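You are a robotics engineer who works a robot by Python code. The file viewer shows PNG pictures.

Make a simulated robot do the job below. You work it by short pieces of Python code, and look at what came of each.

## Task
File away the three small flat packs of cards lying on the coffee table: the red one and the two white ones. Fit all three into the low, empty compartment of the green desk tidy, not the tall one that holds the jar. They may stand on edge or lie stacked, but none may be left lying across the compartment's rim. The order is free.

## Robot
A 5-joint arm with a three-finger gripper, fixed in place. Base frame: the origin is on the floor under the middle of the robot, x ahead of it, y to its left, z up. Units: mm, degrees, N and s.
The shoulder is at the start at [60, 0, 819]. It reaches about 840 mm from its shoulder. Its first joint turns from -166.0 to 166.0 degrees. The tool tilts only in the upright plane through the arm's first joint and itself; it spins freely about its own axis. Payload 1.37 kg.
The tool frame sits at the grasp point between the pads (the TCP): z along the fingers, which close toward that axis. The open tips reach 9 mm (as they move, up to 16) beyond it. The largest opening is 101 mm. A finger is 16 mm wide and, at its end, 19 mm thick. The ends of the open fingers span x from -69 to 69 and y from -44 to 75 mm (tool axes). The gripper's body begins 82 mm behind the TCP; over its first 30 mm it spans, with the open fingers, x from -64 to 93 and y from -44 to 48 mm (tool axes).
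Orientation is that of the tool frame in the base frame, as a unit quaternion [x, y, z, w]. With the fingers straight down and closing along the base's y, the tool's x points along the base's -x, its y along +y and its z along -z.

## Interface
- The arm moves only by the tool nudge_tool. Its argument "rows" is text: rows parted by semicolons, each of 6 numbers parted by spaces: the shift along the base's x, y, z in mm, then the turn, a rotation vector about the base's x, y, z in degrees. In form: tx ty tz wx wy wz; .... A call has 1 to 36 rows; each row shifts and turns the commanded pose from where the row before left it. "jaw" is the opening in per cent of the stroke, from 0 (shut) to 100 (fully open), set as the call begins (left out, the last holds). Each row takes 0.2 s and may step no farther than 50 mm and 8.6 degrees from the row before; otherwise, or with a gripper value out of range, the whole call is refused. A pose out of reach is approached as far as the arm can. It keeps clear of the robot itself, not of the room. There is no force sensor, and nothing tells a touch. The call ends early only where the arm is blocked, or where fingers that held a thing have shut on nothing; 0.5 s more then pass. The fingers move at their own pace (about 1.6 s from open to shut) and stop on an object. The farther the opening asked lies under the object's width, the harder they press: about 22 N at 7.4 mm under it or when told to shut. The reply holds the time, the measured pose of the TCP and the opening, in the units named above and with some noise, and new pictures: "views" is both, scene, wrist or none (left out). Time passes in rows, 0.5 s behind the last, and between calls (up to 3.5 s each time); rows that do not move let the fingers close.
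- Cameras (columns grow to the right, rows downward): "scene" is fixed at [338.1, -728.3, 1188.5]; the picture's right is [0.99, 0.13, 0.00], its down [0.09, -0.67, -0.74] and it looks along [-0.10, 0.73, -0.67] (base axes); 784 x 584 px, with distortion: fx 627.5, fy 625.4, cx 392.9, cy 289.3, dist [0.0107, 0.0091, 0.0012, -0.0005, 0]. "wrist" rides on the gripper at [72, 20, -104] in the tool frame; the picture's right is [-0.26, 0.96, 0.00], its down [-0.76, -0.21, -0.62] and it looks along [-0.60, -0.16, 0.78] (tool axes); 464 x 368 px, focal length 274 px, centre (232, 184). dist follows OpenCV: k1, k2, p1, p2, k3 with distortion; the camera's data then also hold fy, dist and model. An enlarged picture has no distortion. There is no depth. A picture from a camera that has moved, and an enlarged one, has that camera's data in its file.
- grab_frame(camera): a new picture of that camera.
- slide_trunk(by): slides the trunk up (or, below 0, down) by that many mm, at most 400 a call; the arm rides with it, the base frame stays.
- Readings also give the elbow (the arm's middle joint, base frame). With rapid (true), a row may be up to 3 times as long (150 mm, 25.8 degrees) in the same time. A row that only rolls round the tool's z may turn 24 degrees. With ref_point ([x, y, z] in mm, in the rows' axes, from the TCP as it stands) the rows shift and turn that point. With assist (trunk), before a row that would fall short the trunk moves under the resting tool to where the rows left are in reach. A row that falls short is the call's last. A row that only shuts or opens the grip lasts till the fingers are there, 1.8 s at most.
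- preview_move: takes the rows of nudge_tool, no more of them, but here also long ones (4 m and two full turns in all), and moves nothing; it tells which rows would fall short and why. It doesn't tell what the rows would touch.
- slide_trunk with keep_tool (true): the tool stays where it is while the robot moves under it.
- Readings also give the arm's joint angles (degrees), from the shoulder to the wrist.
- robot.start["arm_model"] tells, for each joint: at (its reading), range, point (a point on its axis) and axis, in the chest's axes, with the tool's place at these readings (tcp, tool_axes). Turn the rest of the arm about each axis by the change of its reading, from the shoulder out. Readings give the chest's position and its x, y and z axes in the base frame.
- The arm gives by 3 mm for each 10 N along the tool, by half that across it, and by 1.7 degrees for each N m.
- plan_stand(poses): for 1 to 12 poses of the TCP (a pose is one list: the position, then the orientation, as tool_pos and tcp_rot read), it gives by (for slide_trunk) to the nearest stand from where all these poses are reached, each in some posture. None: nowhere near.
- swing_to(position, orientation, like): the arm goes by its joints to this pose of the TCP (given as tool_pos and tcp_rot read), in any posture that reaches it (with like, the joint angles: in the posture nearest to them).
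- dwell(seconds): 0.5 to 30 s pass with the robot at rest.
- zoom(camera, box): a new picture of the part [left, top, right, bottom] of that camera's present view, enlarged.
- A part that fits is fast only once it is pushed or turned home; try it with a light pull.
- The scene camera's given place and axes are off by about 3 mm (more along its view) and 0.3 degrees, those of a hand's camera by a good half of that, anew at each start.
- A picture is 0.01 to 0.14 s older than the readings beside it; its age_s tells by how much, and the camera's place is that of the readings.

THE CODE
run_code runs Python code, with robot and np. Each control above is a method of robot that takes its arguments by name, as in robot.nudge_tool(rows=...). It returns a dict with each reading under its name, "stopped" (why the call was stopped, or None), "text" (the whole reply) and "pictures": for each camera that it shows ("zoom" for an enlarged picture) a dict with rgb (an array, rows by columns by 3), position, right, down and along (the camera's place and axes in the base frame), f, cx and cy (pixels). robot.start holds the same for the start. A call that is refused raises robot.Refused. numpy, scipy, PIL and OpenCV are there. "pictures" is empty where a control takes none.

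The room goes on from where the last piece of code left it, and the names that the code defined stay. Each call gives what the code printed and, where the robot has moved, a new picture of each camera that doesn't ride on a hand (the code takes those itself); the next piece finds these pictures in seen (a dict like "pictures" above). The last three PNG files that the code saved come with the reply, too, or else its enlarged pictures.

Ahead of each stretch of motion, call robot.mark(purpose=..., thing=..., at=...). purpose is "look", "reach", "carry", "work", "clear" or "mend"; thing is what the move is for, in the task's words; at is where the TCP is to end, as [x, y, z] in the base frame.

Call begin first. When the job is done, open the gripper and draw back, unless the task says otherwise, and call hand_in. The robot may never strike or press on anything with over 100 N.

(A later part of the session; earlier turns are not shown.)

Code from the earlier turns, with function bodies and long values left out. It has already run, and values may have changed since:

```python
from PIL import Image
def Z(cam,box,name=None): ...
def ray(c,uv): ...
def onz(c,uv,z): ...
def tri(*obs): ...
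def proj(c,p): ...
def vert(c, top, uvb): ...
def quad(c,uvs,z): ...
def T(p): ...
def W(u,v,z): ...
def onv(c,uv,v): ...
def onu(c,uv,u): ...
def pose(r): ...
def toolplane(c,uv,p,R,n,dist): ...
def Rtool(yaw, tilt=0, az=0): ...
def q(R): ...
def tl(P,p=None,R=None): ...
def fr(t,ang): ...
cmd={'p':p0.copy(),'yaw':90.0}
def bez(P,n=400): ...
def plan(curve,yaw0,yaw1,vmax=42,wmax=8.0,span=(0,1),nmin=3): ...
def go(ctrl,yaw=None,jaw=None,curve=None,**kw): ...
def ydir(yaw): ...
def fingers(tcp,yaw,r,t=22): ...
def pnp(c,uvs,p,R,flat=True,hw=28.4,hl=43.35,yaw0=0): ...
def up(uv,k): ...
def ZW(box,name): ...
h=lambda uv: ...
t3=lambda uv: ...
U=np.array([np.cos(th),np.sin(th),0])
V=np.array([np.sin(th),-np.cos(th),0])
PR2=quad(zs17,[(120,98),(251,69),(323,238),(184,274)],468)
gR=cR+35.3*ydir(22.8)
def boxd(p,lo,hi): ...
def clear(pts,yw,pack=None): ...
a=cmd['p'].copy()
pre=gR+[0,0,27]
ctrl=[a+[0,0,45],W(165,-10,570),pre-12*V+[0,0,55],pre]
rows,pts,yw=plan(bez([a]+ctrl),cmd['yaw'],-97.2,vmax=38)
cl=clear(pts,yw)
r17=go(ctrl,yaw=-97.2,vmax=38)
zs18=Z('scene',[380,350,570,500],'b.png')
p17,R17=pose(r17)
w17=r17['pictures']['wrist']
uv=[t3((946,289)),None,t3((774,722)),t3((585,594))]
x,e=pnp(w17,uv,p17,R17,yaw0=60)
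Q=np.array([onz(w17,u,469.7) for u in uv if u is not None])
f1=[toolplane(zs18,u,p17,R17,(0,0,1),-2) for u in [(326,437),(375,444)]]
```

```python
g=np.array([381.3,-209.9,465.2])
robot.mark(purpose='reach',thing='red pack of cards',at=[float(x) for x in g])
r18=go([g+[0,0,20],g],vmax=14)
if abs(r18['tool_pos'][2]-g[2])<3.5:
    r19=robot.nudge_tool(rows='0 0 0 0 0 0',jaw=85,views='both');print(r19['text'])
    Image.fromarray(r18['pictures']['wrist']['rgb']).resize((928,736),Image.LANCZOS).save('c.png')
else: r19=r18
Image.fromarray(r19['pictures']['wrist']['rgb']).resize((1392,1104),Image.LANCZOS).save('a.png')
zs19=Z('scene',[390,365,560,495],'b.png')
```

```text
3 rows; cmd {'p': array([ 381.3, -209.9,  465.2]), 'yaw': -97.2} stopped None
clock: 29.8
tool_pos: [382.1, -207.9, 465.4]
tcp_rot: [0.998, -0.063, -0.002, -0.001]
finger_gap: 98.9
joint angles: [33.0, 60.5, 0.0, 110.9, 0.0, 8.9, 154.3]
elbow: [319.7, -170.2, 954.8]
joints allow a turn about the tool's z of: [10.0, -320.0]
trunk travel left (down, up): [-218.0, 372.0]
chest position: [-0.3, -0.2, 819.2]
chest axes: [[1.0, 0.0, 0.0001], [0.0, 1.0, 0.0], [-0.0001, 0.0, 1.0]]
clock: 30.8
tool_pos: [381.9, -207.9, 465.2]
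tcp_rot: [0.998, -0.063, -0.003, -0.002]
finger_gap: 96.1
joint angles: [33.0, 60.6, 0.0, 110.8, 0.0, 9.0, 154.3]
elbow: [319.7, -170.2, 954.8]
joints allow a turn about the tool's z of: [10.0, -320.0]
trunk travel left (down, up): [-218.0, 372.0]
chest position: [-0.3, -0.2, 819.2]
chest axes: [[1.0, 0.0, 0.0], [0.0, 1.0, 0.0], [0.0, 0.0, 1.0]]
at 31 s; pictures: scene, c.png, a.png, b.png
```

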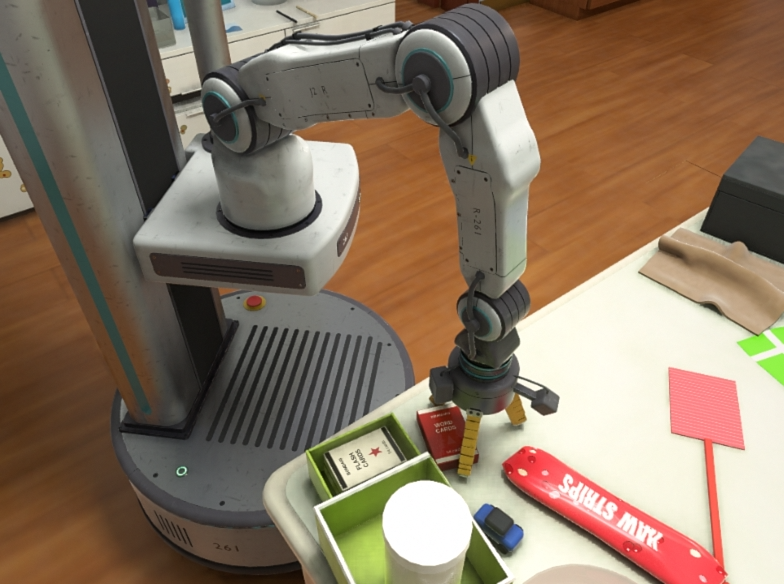

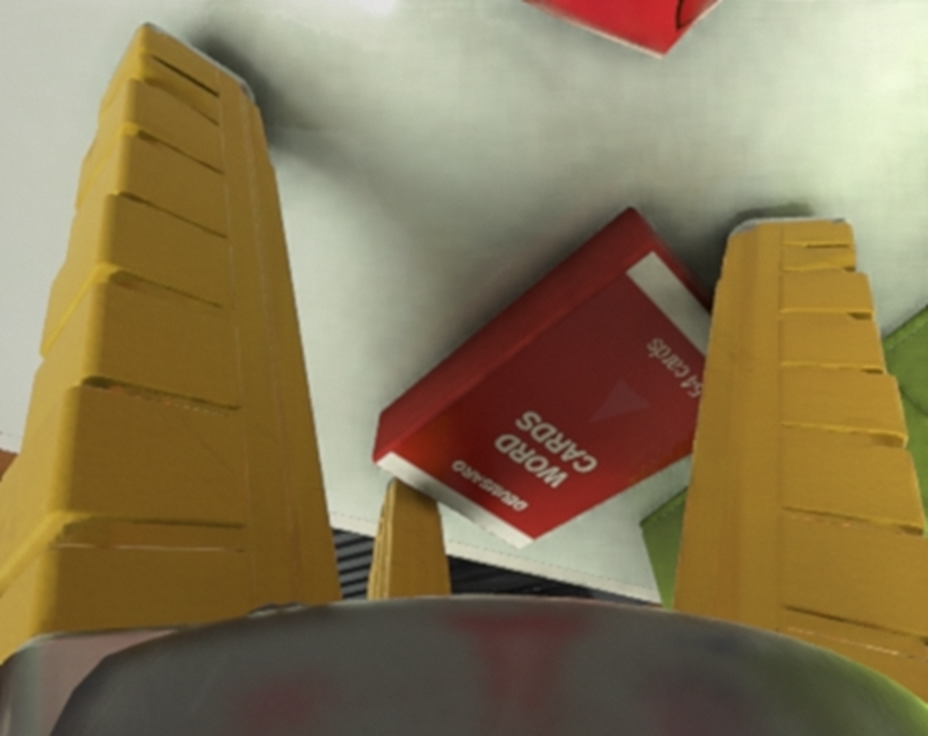

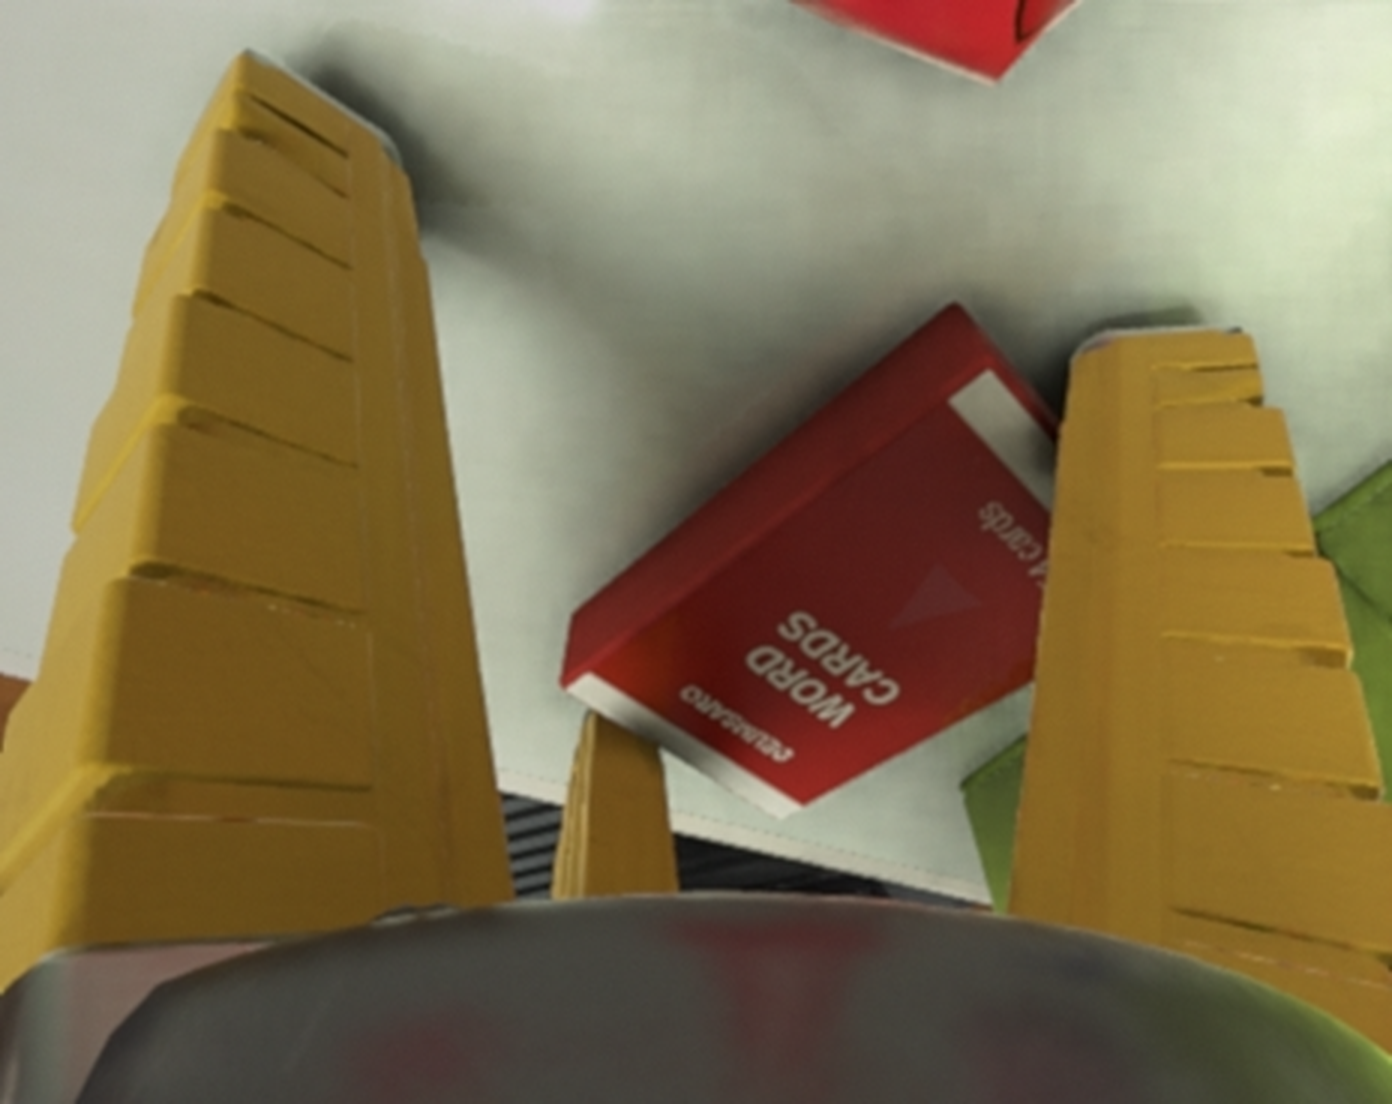

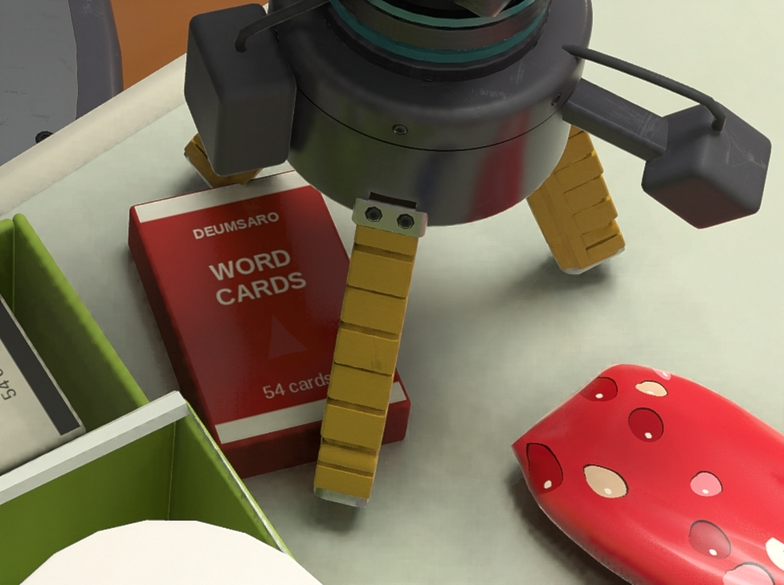

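```python
p19,R19=pose(r19); w19=r19['pictures']['wrist']
x,e=pnp(w19,[t3((990,369)),None,t3((782,819)),t3((566,689))],p19,R19,yaw0=60);print(x,e,'pinch frame',fr(x,150))
a=cmd['p'].copy(); hov=W(4,4.5,541)
ctrl=[a+[0,0,110],W(110,-5,575),hov+15*U+[0,0,35],hov]
kw=dict(vmax=36,span=(0.1,0.97),wmax=8.4)
rows,pts,yw=plan(bez([a]+ctrl),cmd['yaw'],6.15,**kw); cl=clear(pts,yw,pack=300); print(cl)
assert cl[0].min()>12 and cl[1].min()>15 and abs(fr(x,150)[0]-35.5)<3
robot.mark(purpose='carry',thing='red pack of cards',at=[float(x) for x in W(4,4.5,522)])
r20=go(ctrl,yaw=6.15,**kw)
p20,R20=pose(r20);print(T(p20))
Image.fromarray(r20['pictures']['wrist']['rgb']).resize((1392,1104),Image.LANCZOS).save('a.png')
zs20=Z('scene',[270,370,460,512],'b.png')
```

```text
[-30.   22.7  -4.5  60.2] [-0.1 -0.2 -0.5  0.4  0.5 -0. ] pinch frame [37.3 -4.7 -4.5]
[[22. 22. 22. 22. 22. 23. 24. 15. 12. 15. 25. 33. 38. 41. 42. 40. 36. 33.
  28. 23. 19. 16. 15.]
 [26. 26. 26. 25. 24. 24. 24. 23. 23. 20. 17. 16. 15. 14. 14. 14. 14. 14.
  15. 17. 19. 21. 21.]]
Traceback (most recent call last):
  File "code41", line 8, in <module>
    assert cl[0].min()>12 and cl[1].min()>15 and abs(fr(x,150)[0]-35.5)<3
           ^^^^^^^^^^^^^^^^^^^^^^^^^^^^^^^^^^^^^^^^^^^^^^^^^^^^^^^^^^^^^^
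AssertionError
at 31 s; pictures: none, as the robot has not moved
```

```python
hov=W(4,0.5,541)
ctrl=[a+[0,0,125],W(120,-15,578),hov+15*U+[0,0,35],hov]
rows,pts,yw=plan(bez([a]+ctrl),cmd['yaw'],6.15,**kw); cl=clear(pts,yw,pack=300); print(cl)
assert cl[0].min()>12 and cl[1].min()>15
robot.mark(purpose='carry',thing='red pack of cards',at=[float(x) for x in W(4,0.5,522)])
r20=go(ctrl,yaw=6.15,**kw)
p20,R20=pose(r20);print(T(p20))
Image.fromarray(r20['pictures']['wrist']['rgb']).resize((1392,1104),Image.LANCZOS).save('a.png')
zs20=Z('scene',[270,370,460,512],'b.png')
```

```text
[[22. 22. 22. 22. 22. 23. 25. 19. 17. 20. 30. 39. 44. 46. 44. 41. 37. 33.
  28. 23. 19. 16. 15.]
 [26. 26. 26. 25. 25. 25. 25. 25. 26. 25. 23. 23. 21. 20. 19. 18. 18. 19.
  19. 21. 23. 25. 25.]]
23 rows; cmd {'p': array([ 225.1, -264.8,  541. ]), 'yaw': 6.15} stopped None
clock: 35.6
tool_pos: [225.3, -266.3, 543.1]
tcp_rot: [0.67, 0.742, -0.001, -0.001]
finger_gap: 96.5
joint angles: [58.1, 44.1, 0.0, 132.0, 0.0, 3.9, 26.0]
elbow: [196.9, -219.9, 1038.5]
joints allow a turn about the tool's z of: [140.0, -190.0]
trunk travel left (down, up): [-218.0, 372.0]
chest position: [-0.7, -0.4, 819.2]
chest axes: [[1.0, 0.0, 0.0005], [0.0, 1.0, 0.0003], [-0.0005, -0.0003, 1.0]]
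[  3.2   1.9 543.1]
at 36 s; pictures: scene, a.png, b.png
```

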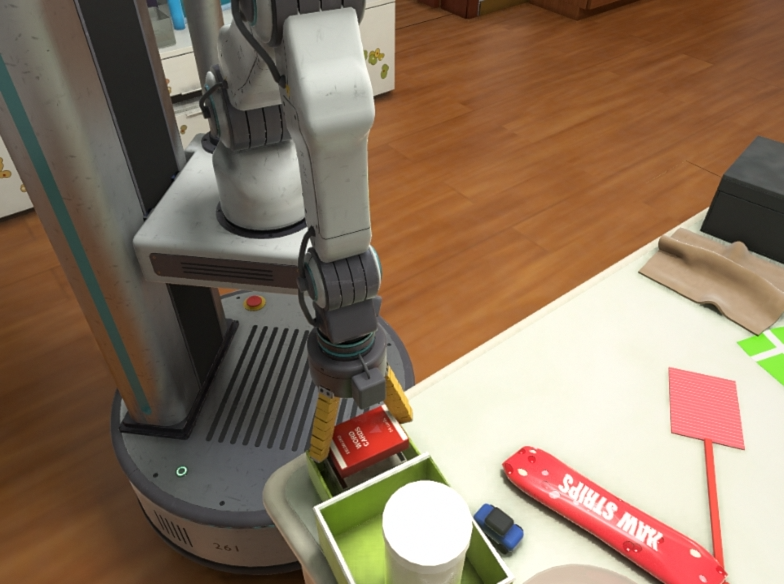

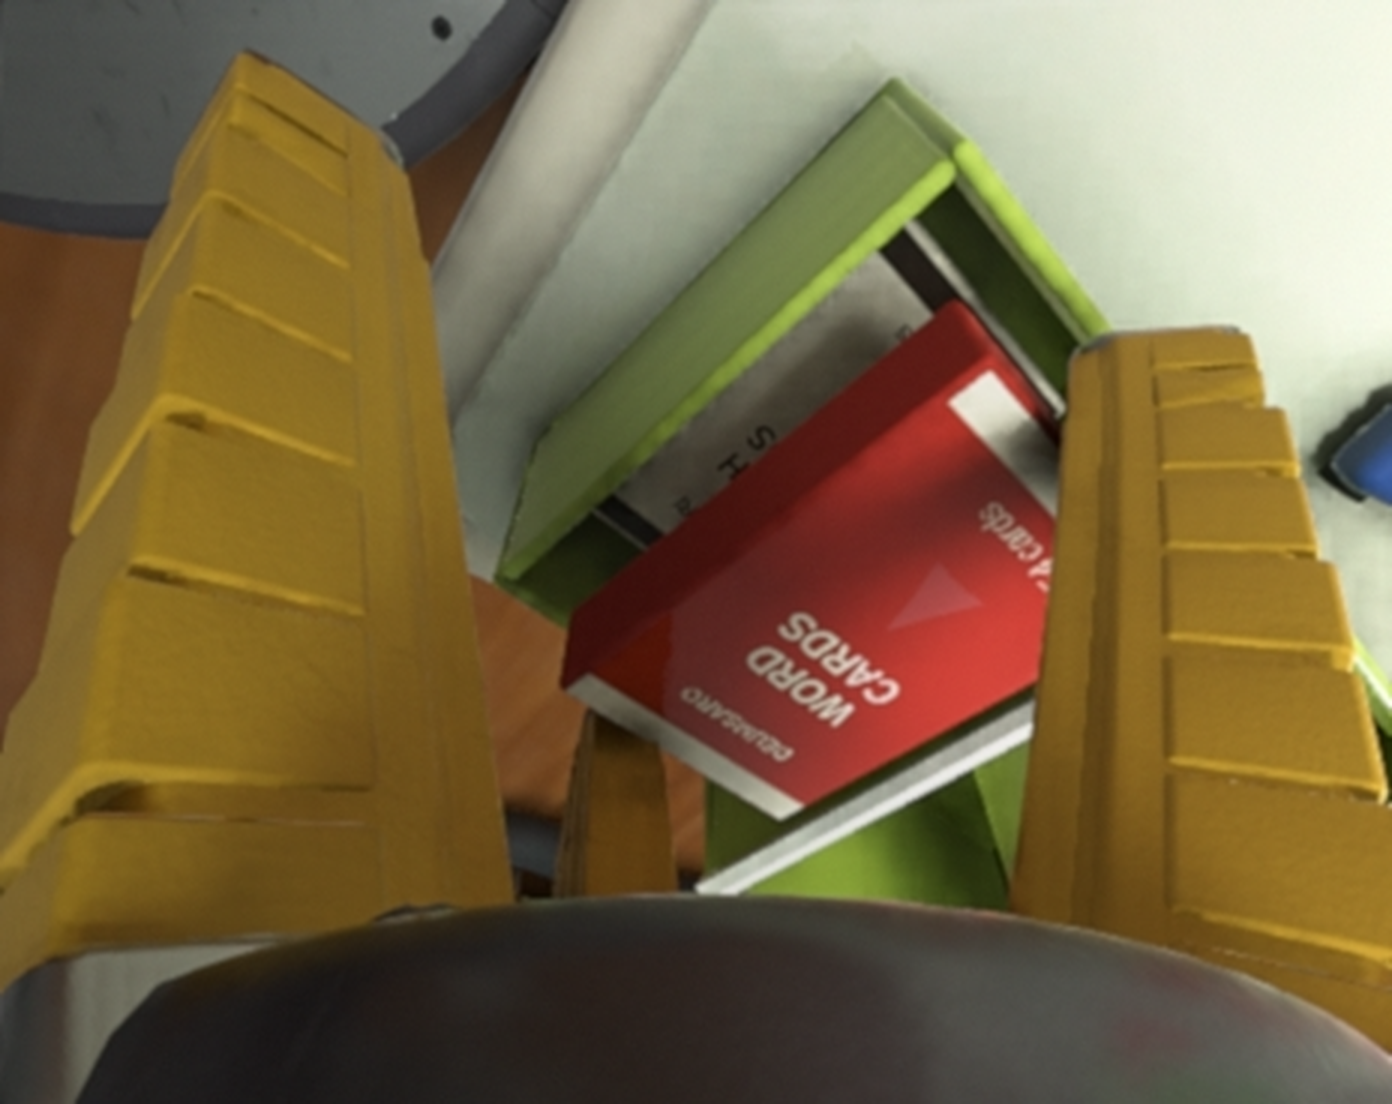

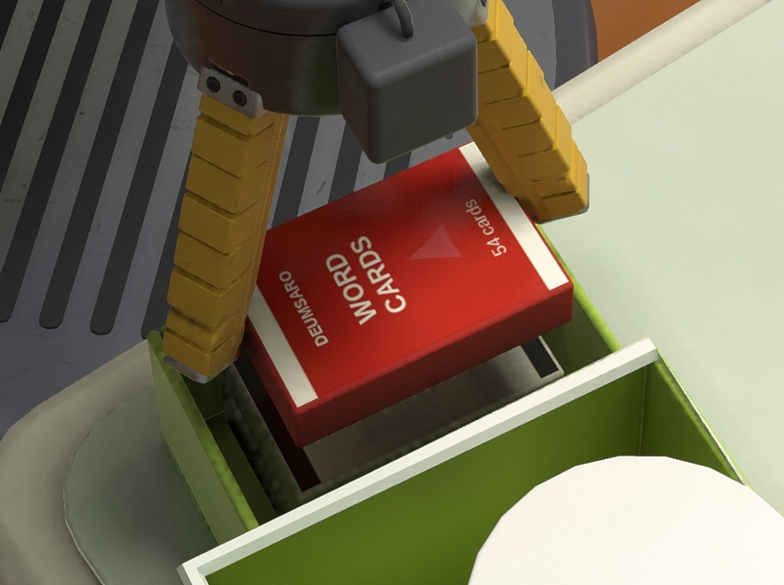

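```python
C=[T(onz(zs20,uv,545.9)) for uv in [(296,414),(572,283)]];print(C,[T(onz(zs20,uv,491.5)) for uv in [(302,495),(565,371)]])
assert 63<C[0][1]<76 and 63<C[1][1]<76 and C[0][0]>-54 and C[1][0]<54
tgt=cmd['p']+[0,0,-20]-1.5*U-1.0*V
robot.mark(purpose='carry',thing='red pack of cards',at=[float(x) for x in tgt])
r21=go([tgt],vmax=11)
if abs(r21['tool_pos'][2]-tgt[2])<3:
    robot.mark(purpose='clear',thing='red pack of cards',at=[float(x) for x in tgt])
    r22=robot.nudge_tool(rows='0 0 0 0 0 0; 0 0 0 0 0 0',jaw=100,views='both');print(r22['text'])
else: r22=r21
Image.fromarray(r22['pictures']['wrist']['rgb']).resize((1392,1104),Image.LANCZOS).save('a.png')
zs22=Z('scene',[270,370,460,512],'b.png')
```

```text
[array([-42.1,  67.7, 545.9]), array([ 47.1,  67.1, 545.9])] [array([-40.5,  61.4, 491.5]), array([ 48.5,  62.1, 491.5])]
3 rows; cmd {'p': array([ 223.3, -264.8,  521. ]), 'yaw': 6.15} stopped None
clock: 36.6
tool_pos: [223.0, -265.5, 522.8]
tcp_rot: [0.67, 0.742, 0.0, 0.0]
finger_gap: 96.5
joint angles: [58.3, 47.7, 0.0, 131.6, 0.0, 0.7, 25.8]
elbow: [204.2, -232.1, 1023.9]
joints allow a turn about the tool's z of: [140.0, -190.0]
trunk travel left (down, up): [-218.0, 372.0]
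chest position: [-0.7, -0.5, 819.2]
chest axes: [[1.0, 0.0, 0.0005], [0.0, 1.0, 0.0003], [-0.0005, -0.0003, 1.0]]
clock: 37.5
tool_pos: [223.5, -265.7, 522.5]
tcp_rot: [0.67, 0.742, 0.0, 0.0]
finger_gap: 98.7
joint angles: [58.3, 47.8, 0.0, 131.5, 0.0, 0.7, 25.9]
elbow: [204.5, -233.5, 1020.2]
joints allow a turn about the tool's z of: [140.0, -190.0]
trunk travel left (down, up): [-218.0, 372.0]
chest position: [-0.7, -0.4, 819.2]
chest axes: [[1.0, 0.0, 0.0005], [0.0, 1.0, 0.0002], [-0.0005, -0.0002, 1.0]]
at 38 s; pictures: scene, a.png, b.png
```

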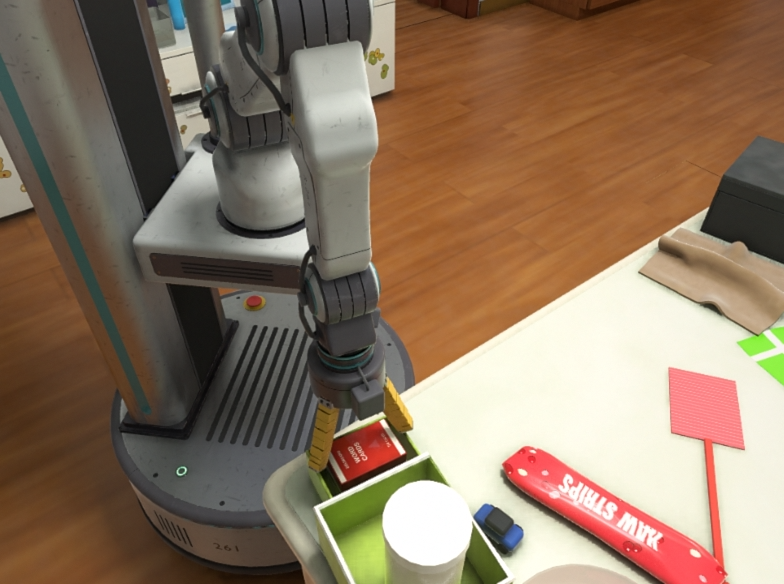

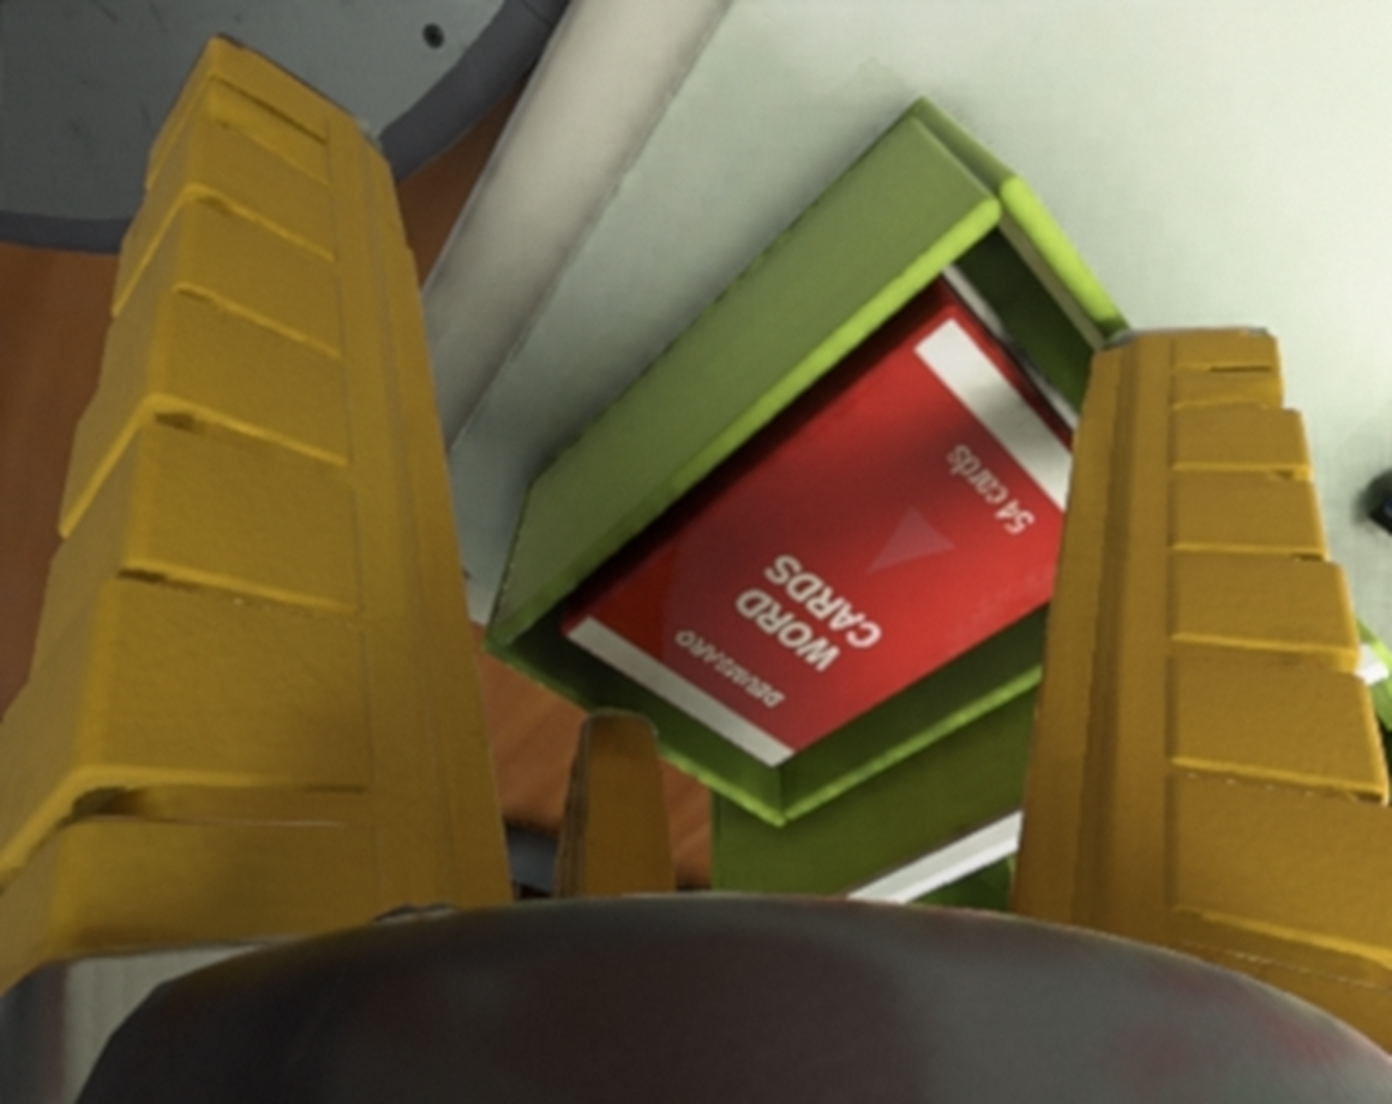

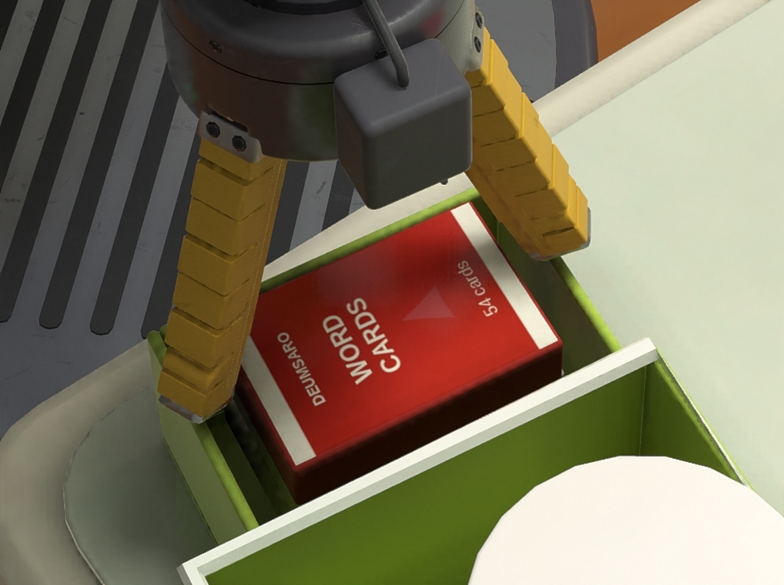

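```python
a=cmd['p'].copy(); tgt=a+45*U+[0,0,150]
robot.mark(purpose='clear',thing='green desk tidy',at=[float(x) for x in tgt])
r23=go([a+[0,0,90],tgt],vmax=44)
zs23=Z('scene',[285,395,455,522],'a.png')
Image.fromarray(r23['pictures']['wrist']['rgb']).resize((1392,1104),Image.LANCZOS).save('b.png')
s1=robot.grab_frame(camera='scene')['pictures']['scene']['rgb']
d=np.abs(s1.astype(int)-robot.start['pictures']['scene']['rgb'].astype(int)).sum(2)
Image.fromarray(np.clip(d*2,0,255).astype(np.uint8)).save('c.png')
print('red pack corners in tidy frame',[T(onz(zs22,uv,511)) for uv in [(294,471),(563,344),(470,199)]])
```

```text
6 rows; cmd {'p': array([ 259.7, -238.3,  671. ]), 'yaw': 6.15} stopped None
clock: 39.2
tool_pos: [260.7, -239.9, 671.4]
tcp_rot: [0.67, 0.742, 0.0, 0.0]
finger_gap: 98.7
joint angles: [50.1, 21.5, 0.0, 129.9, 0.0, 28.5, 34.0]
elbow: [159.8, -122.2, 1121.6]
joints allow a turn about the tool's z of: [130.0, -200.0]
trunk travel left (down, up): [-218.0, 372.0]
chest position: [-0.7, -0.2, 819.2]
chest axes: [[1.0, 0.0, 0.0005], [0.0, 1.0, 0.0], [-0.0005, 0.0, 1.0]]
red pack corners in tidy frame [array([-43.2,  64. , 511. ]), array([ 46.2,  64.3, 511. ]), array([ 46.4,   4.1, 511. ])]
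at 39 s; pictures: scene, a.png, b.png, c.png
```

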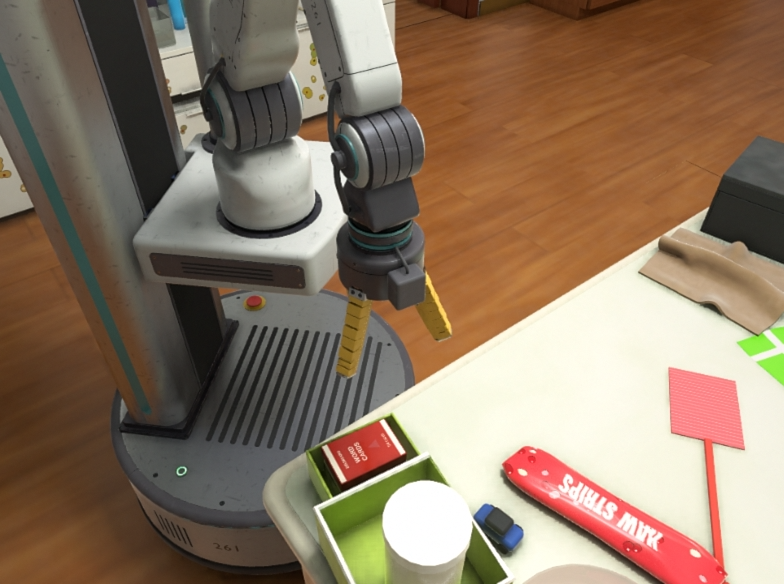

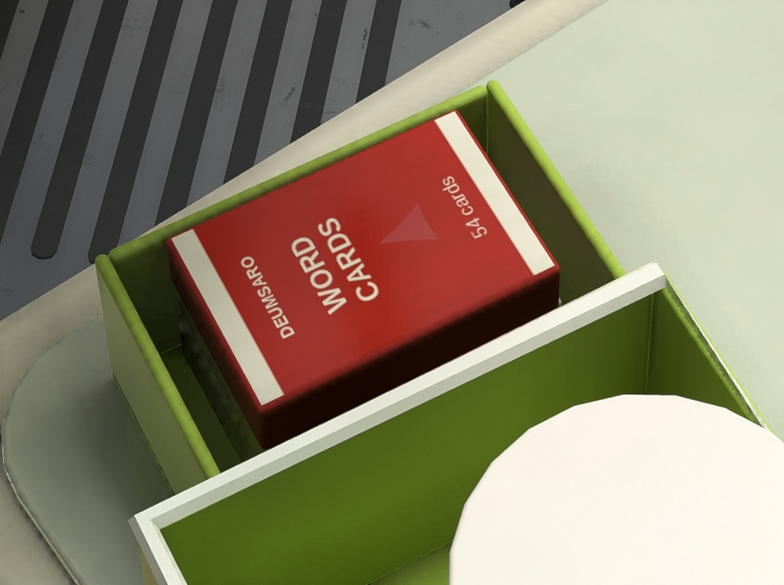

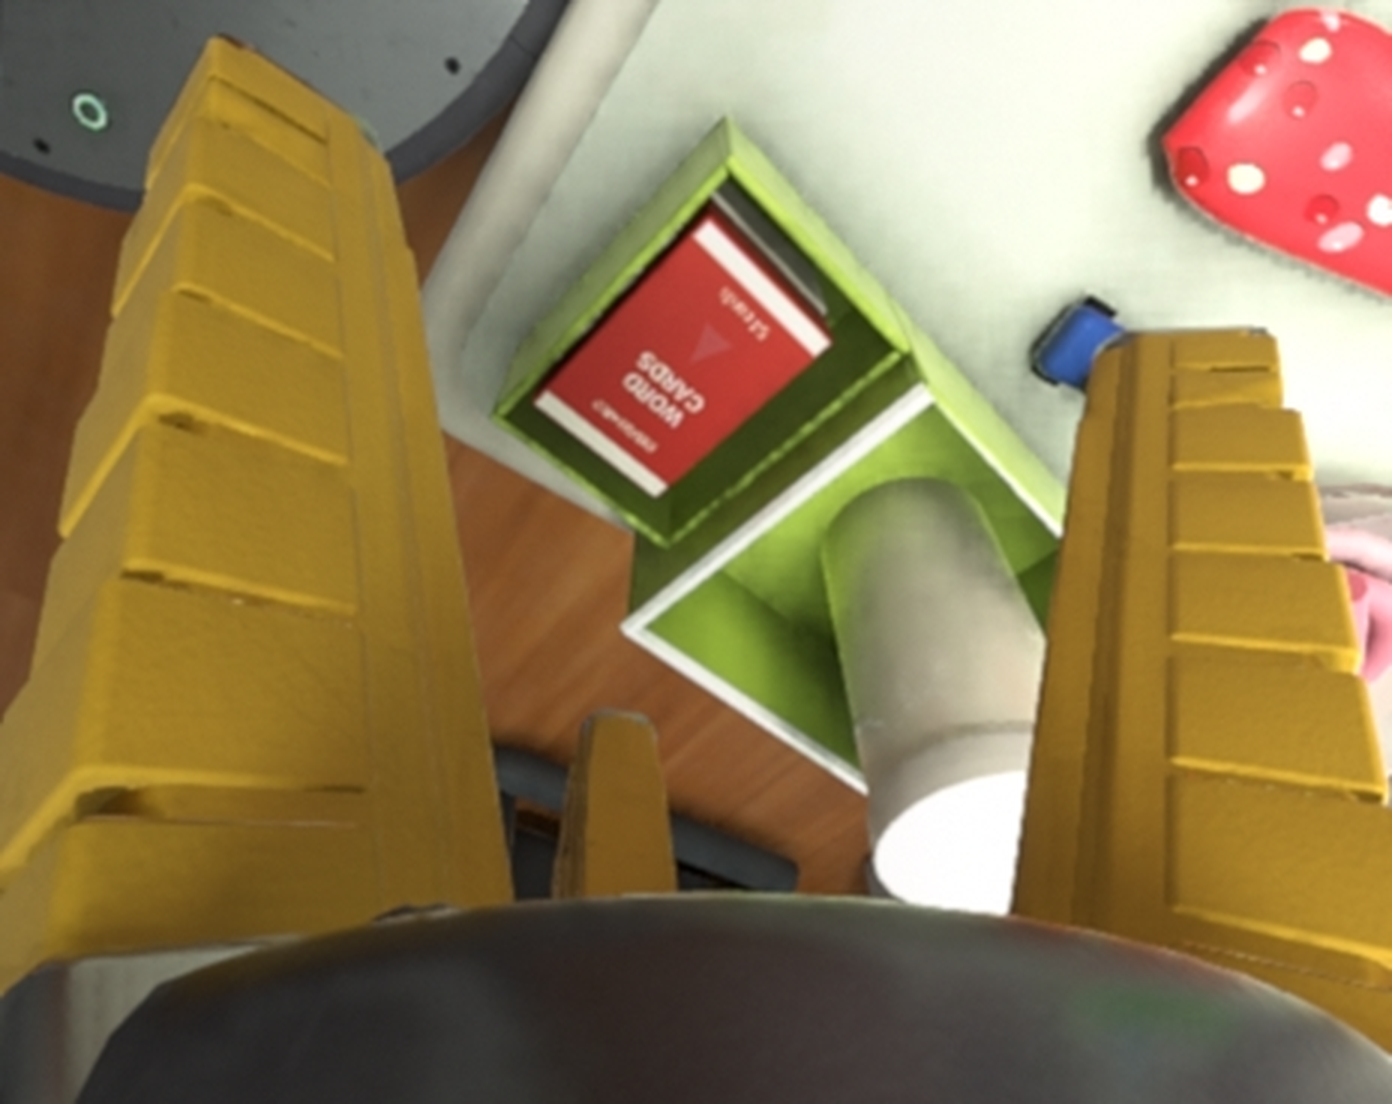

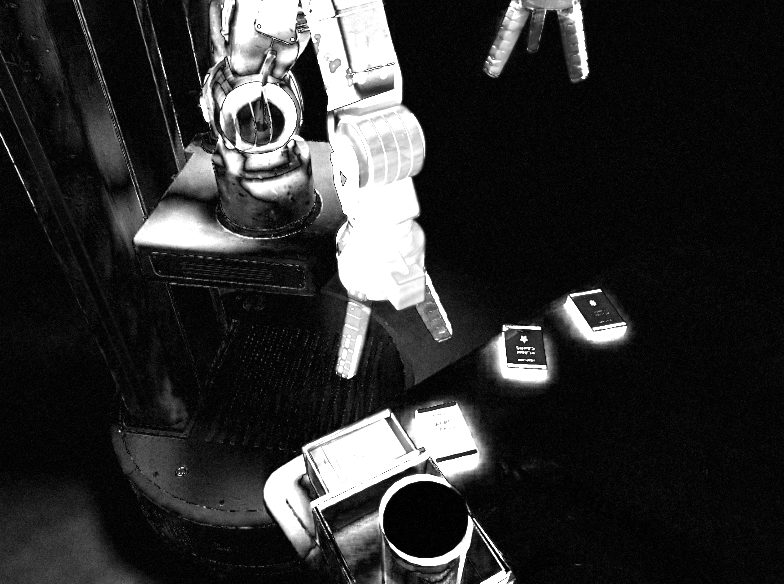

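Request:
hand_in()

```text
Handed in.
```

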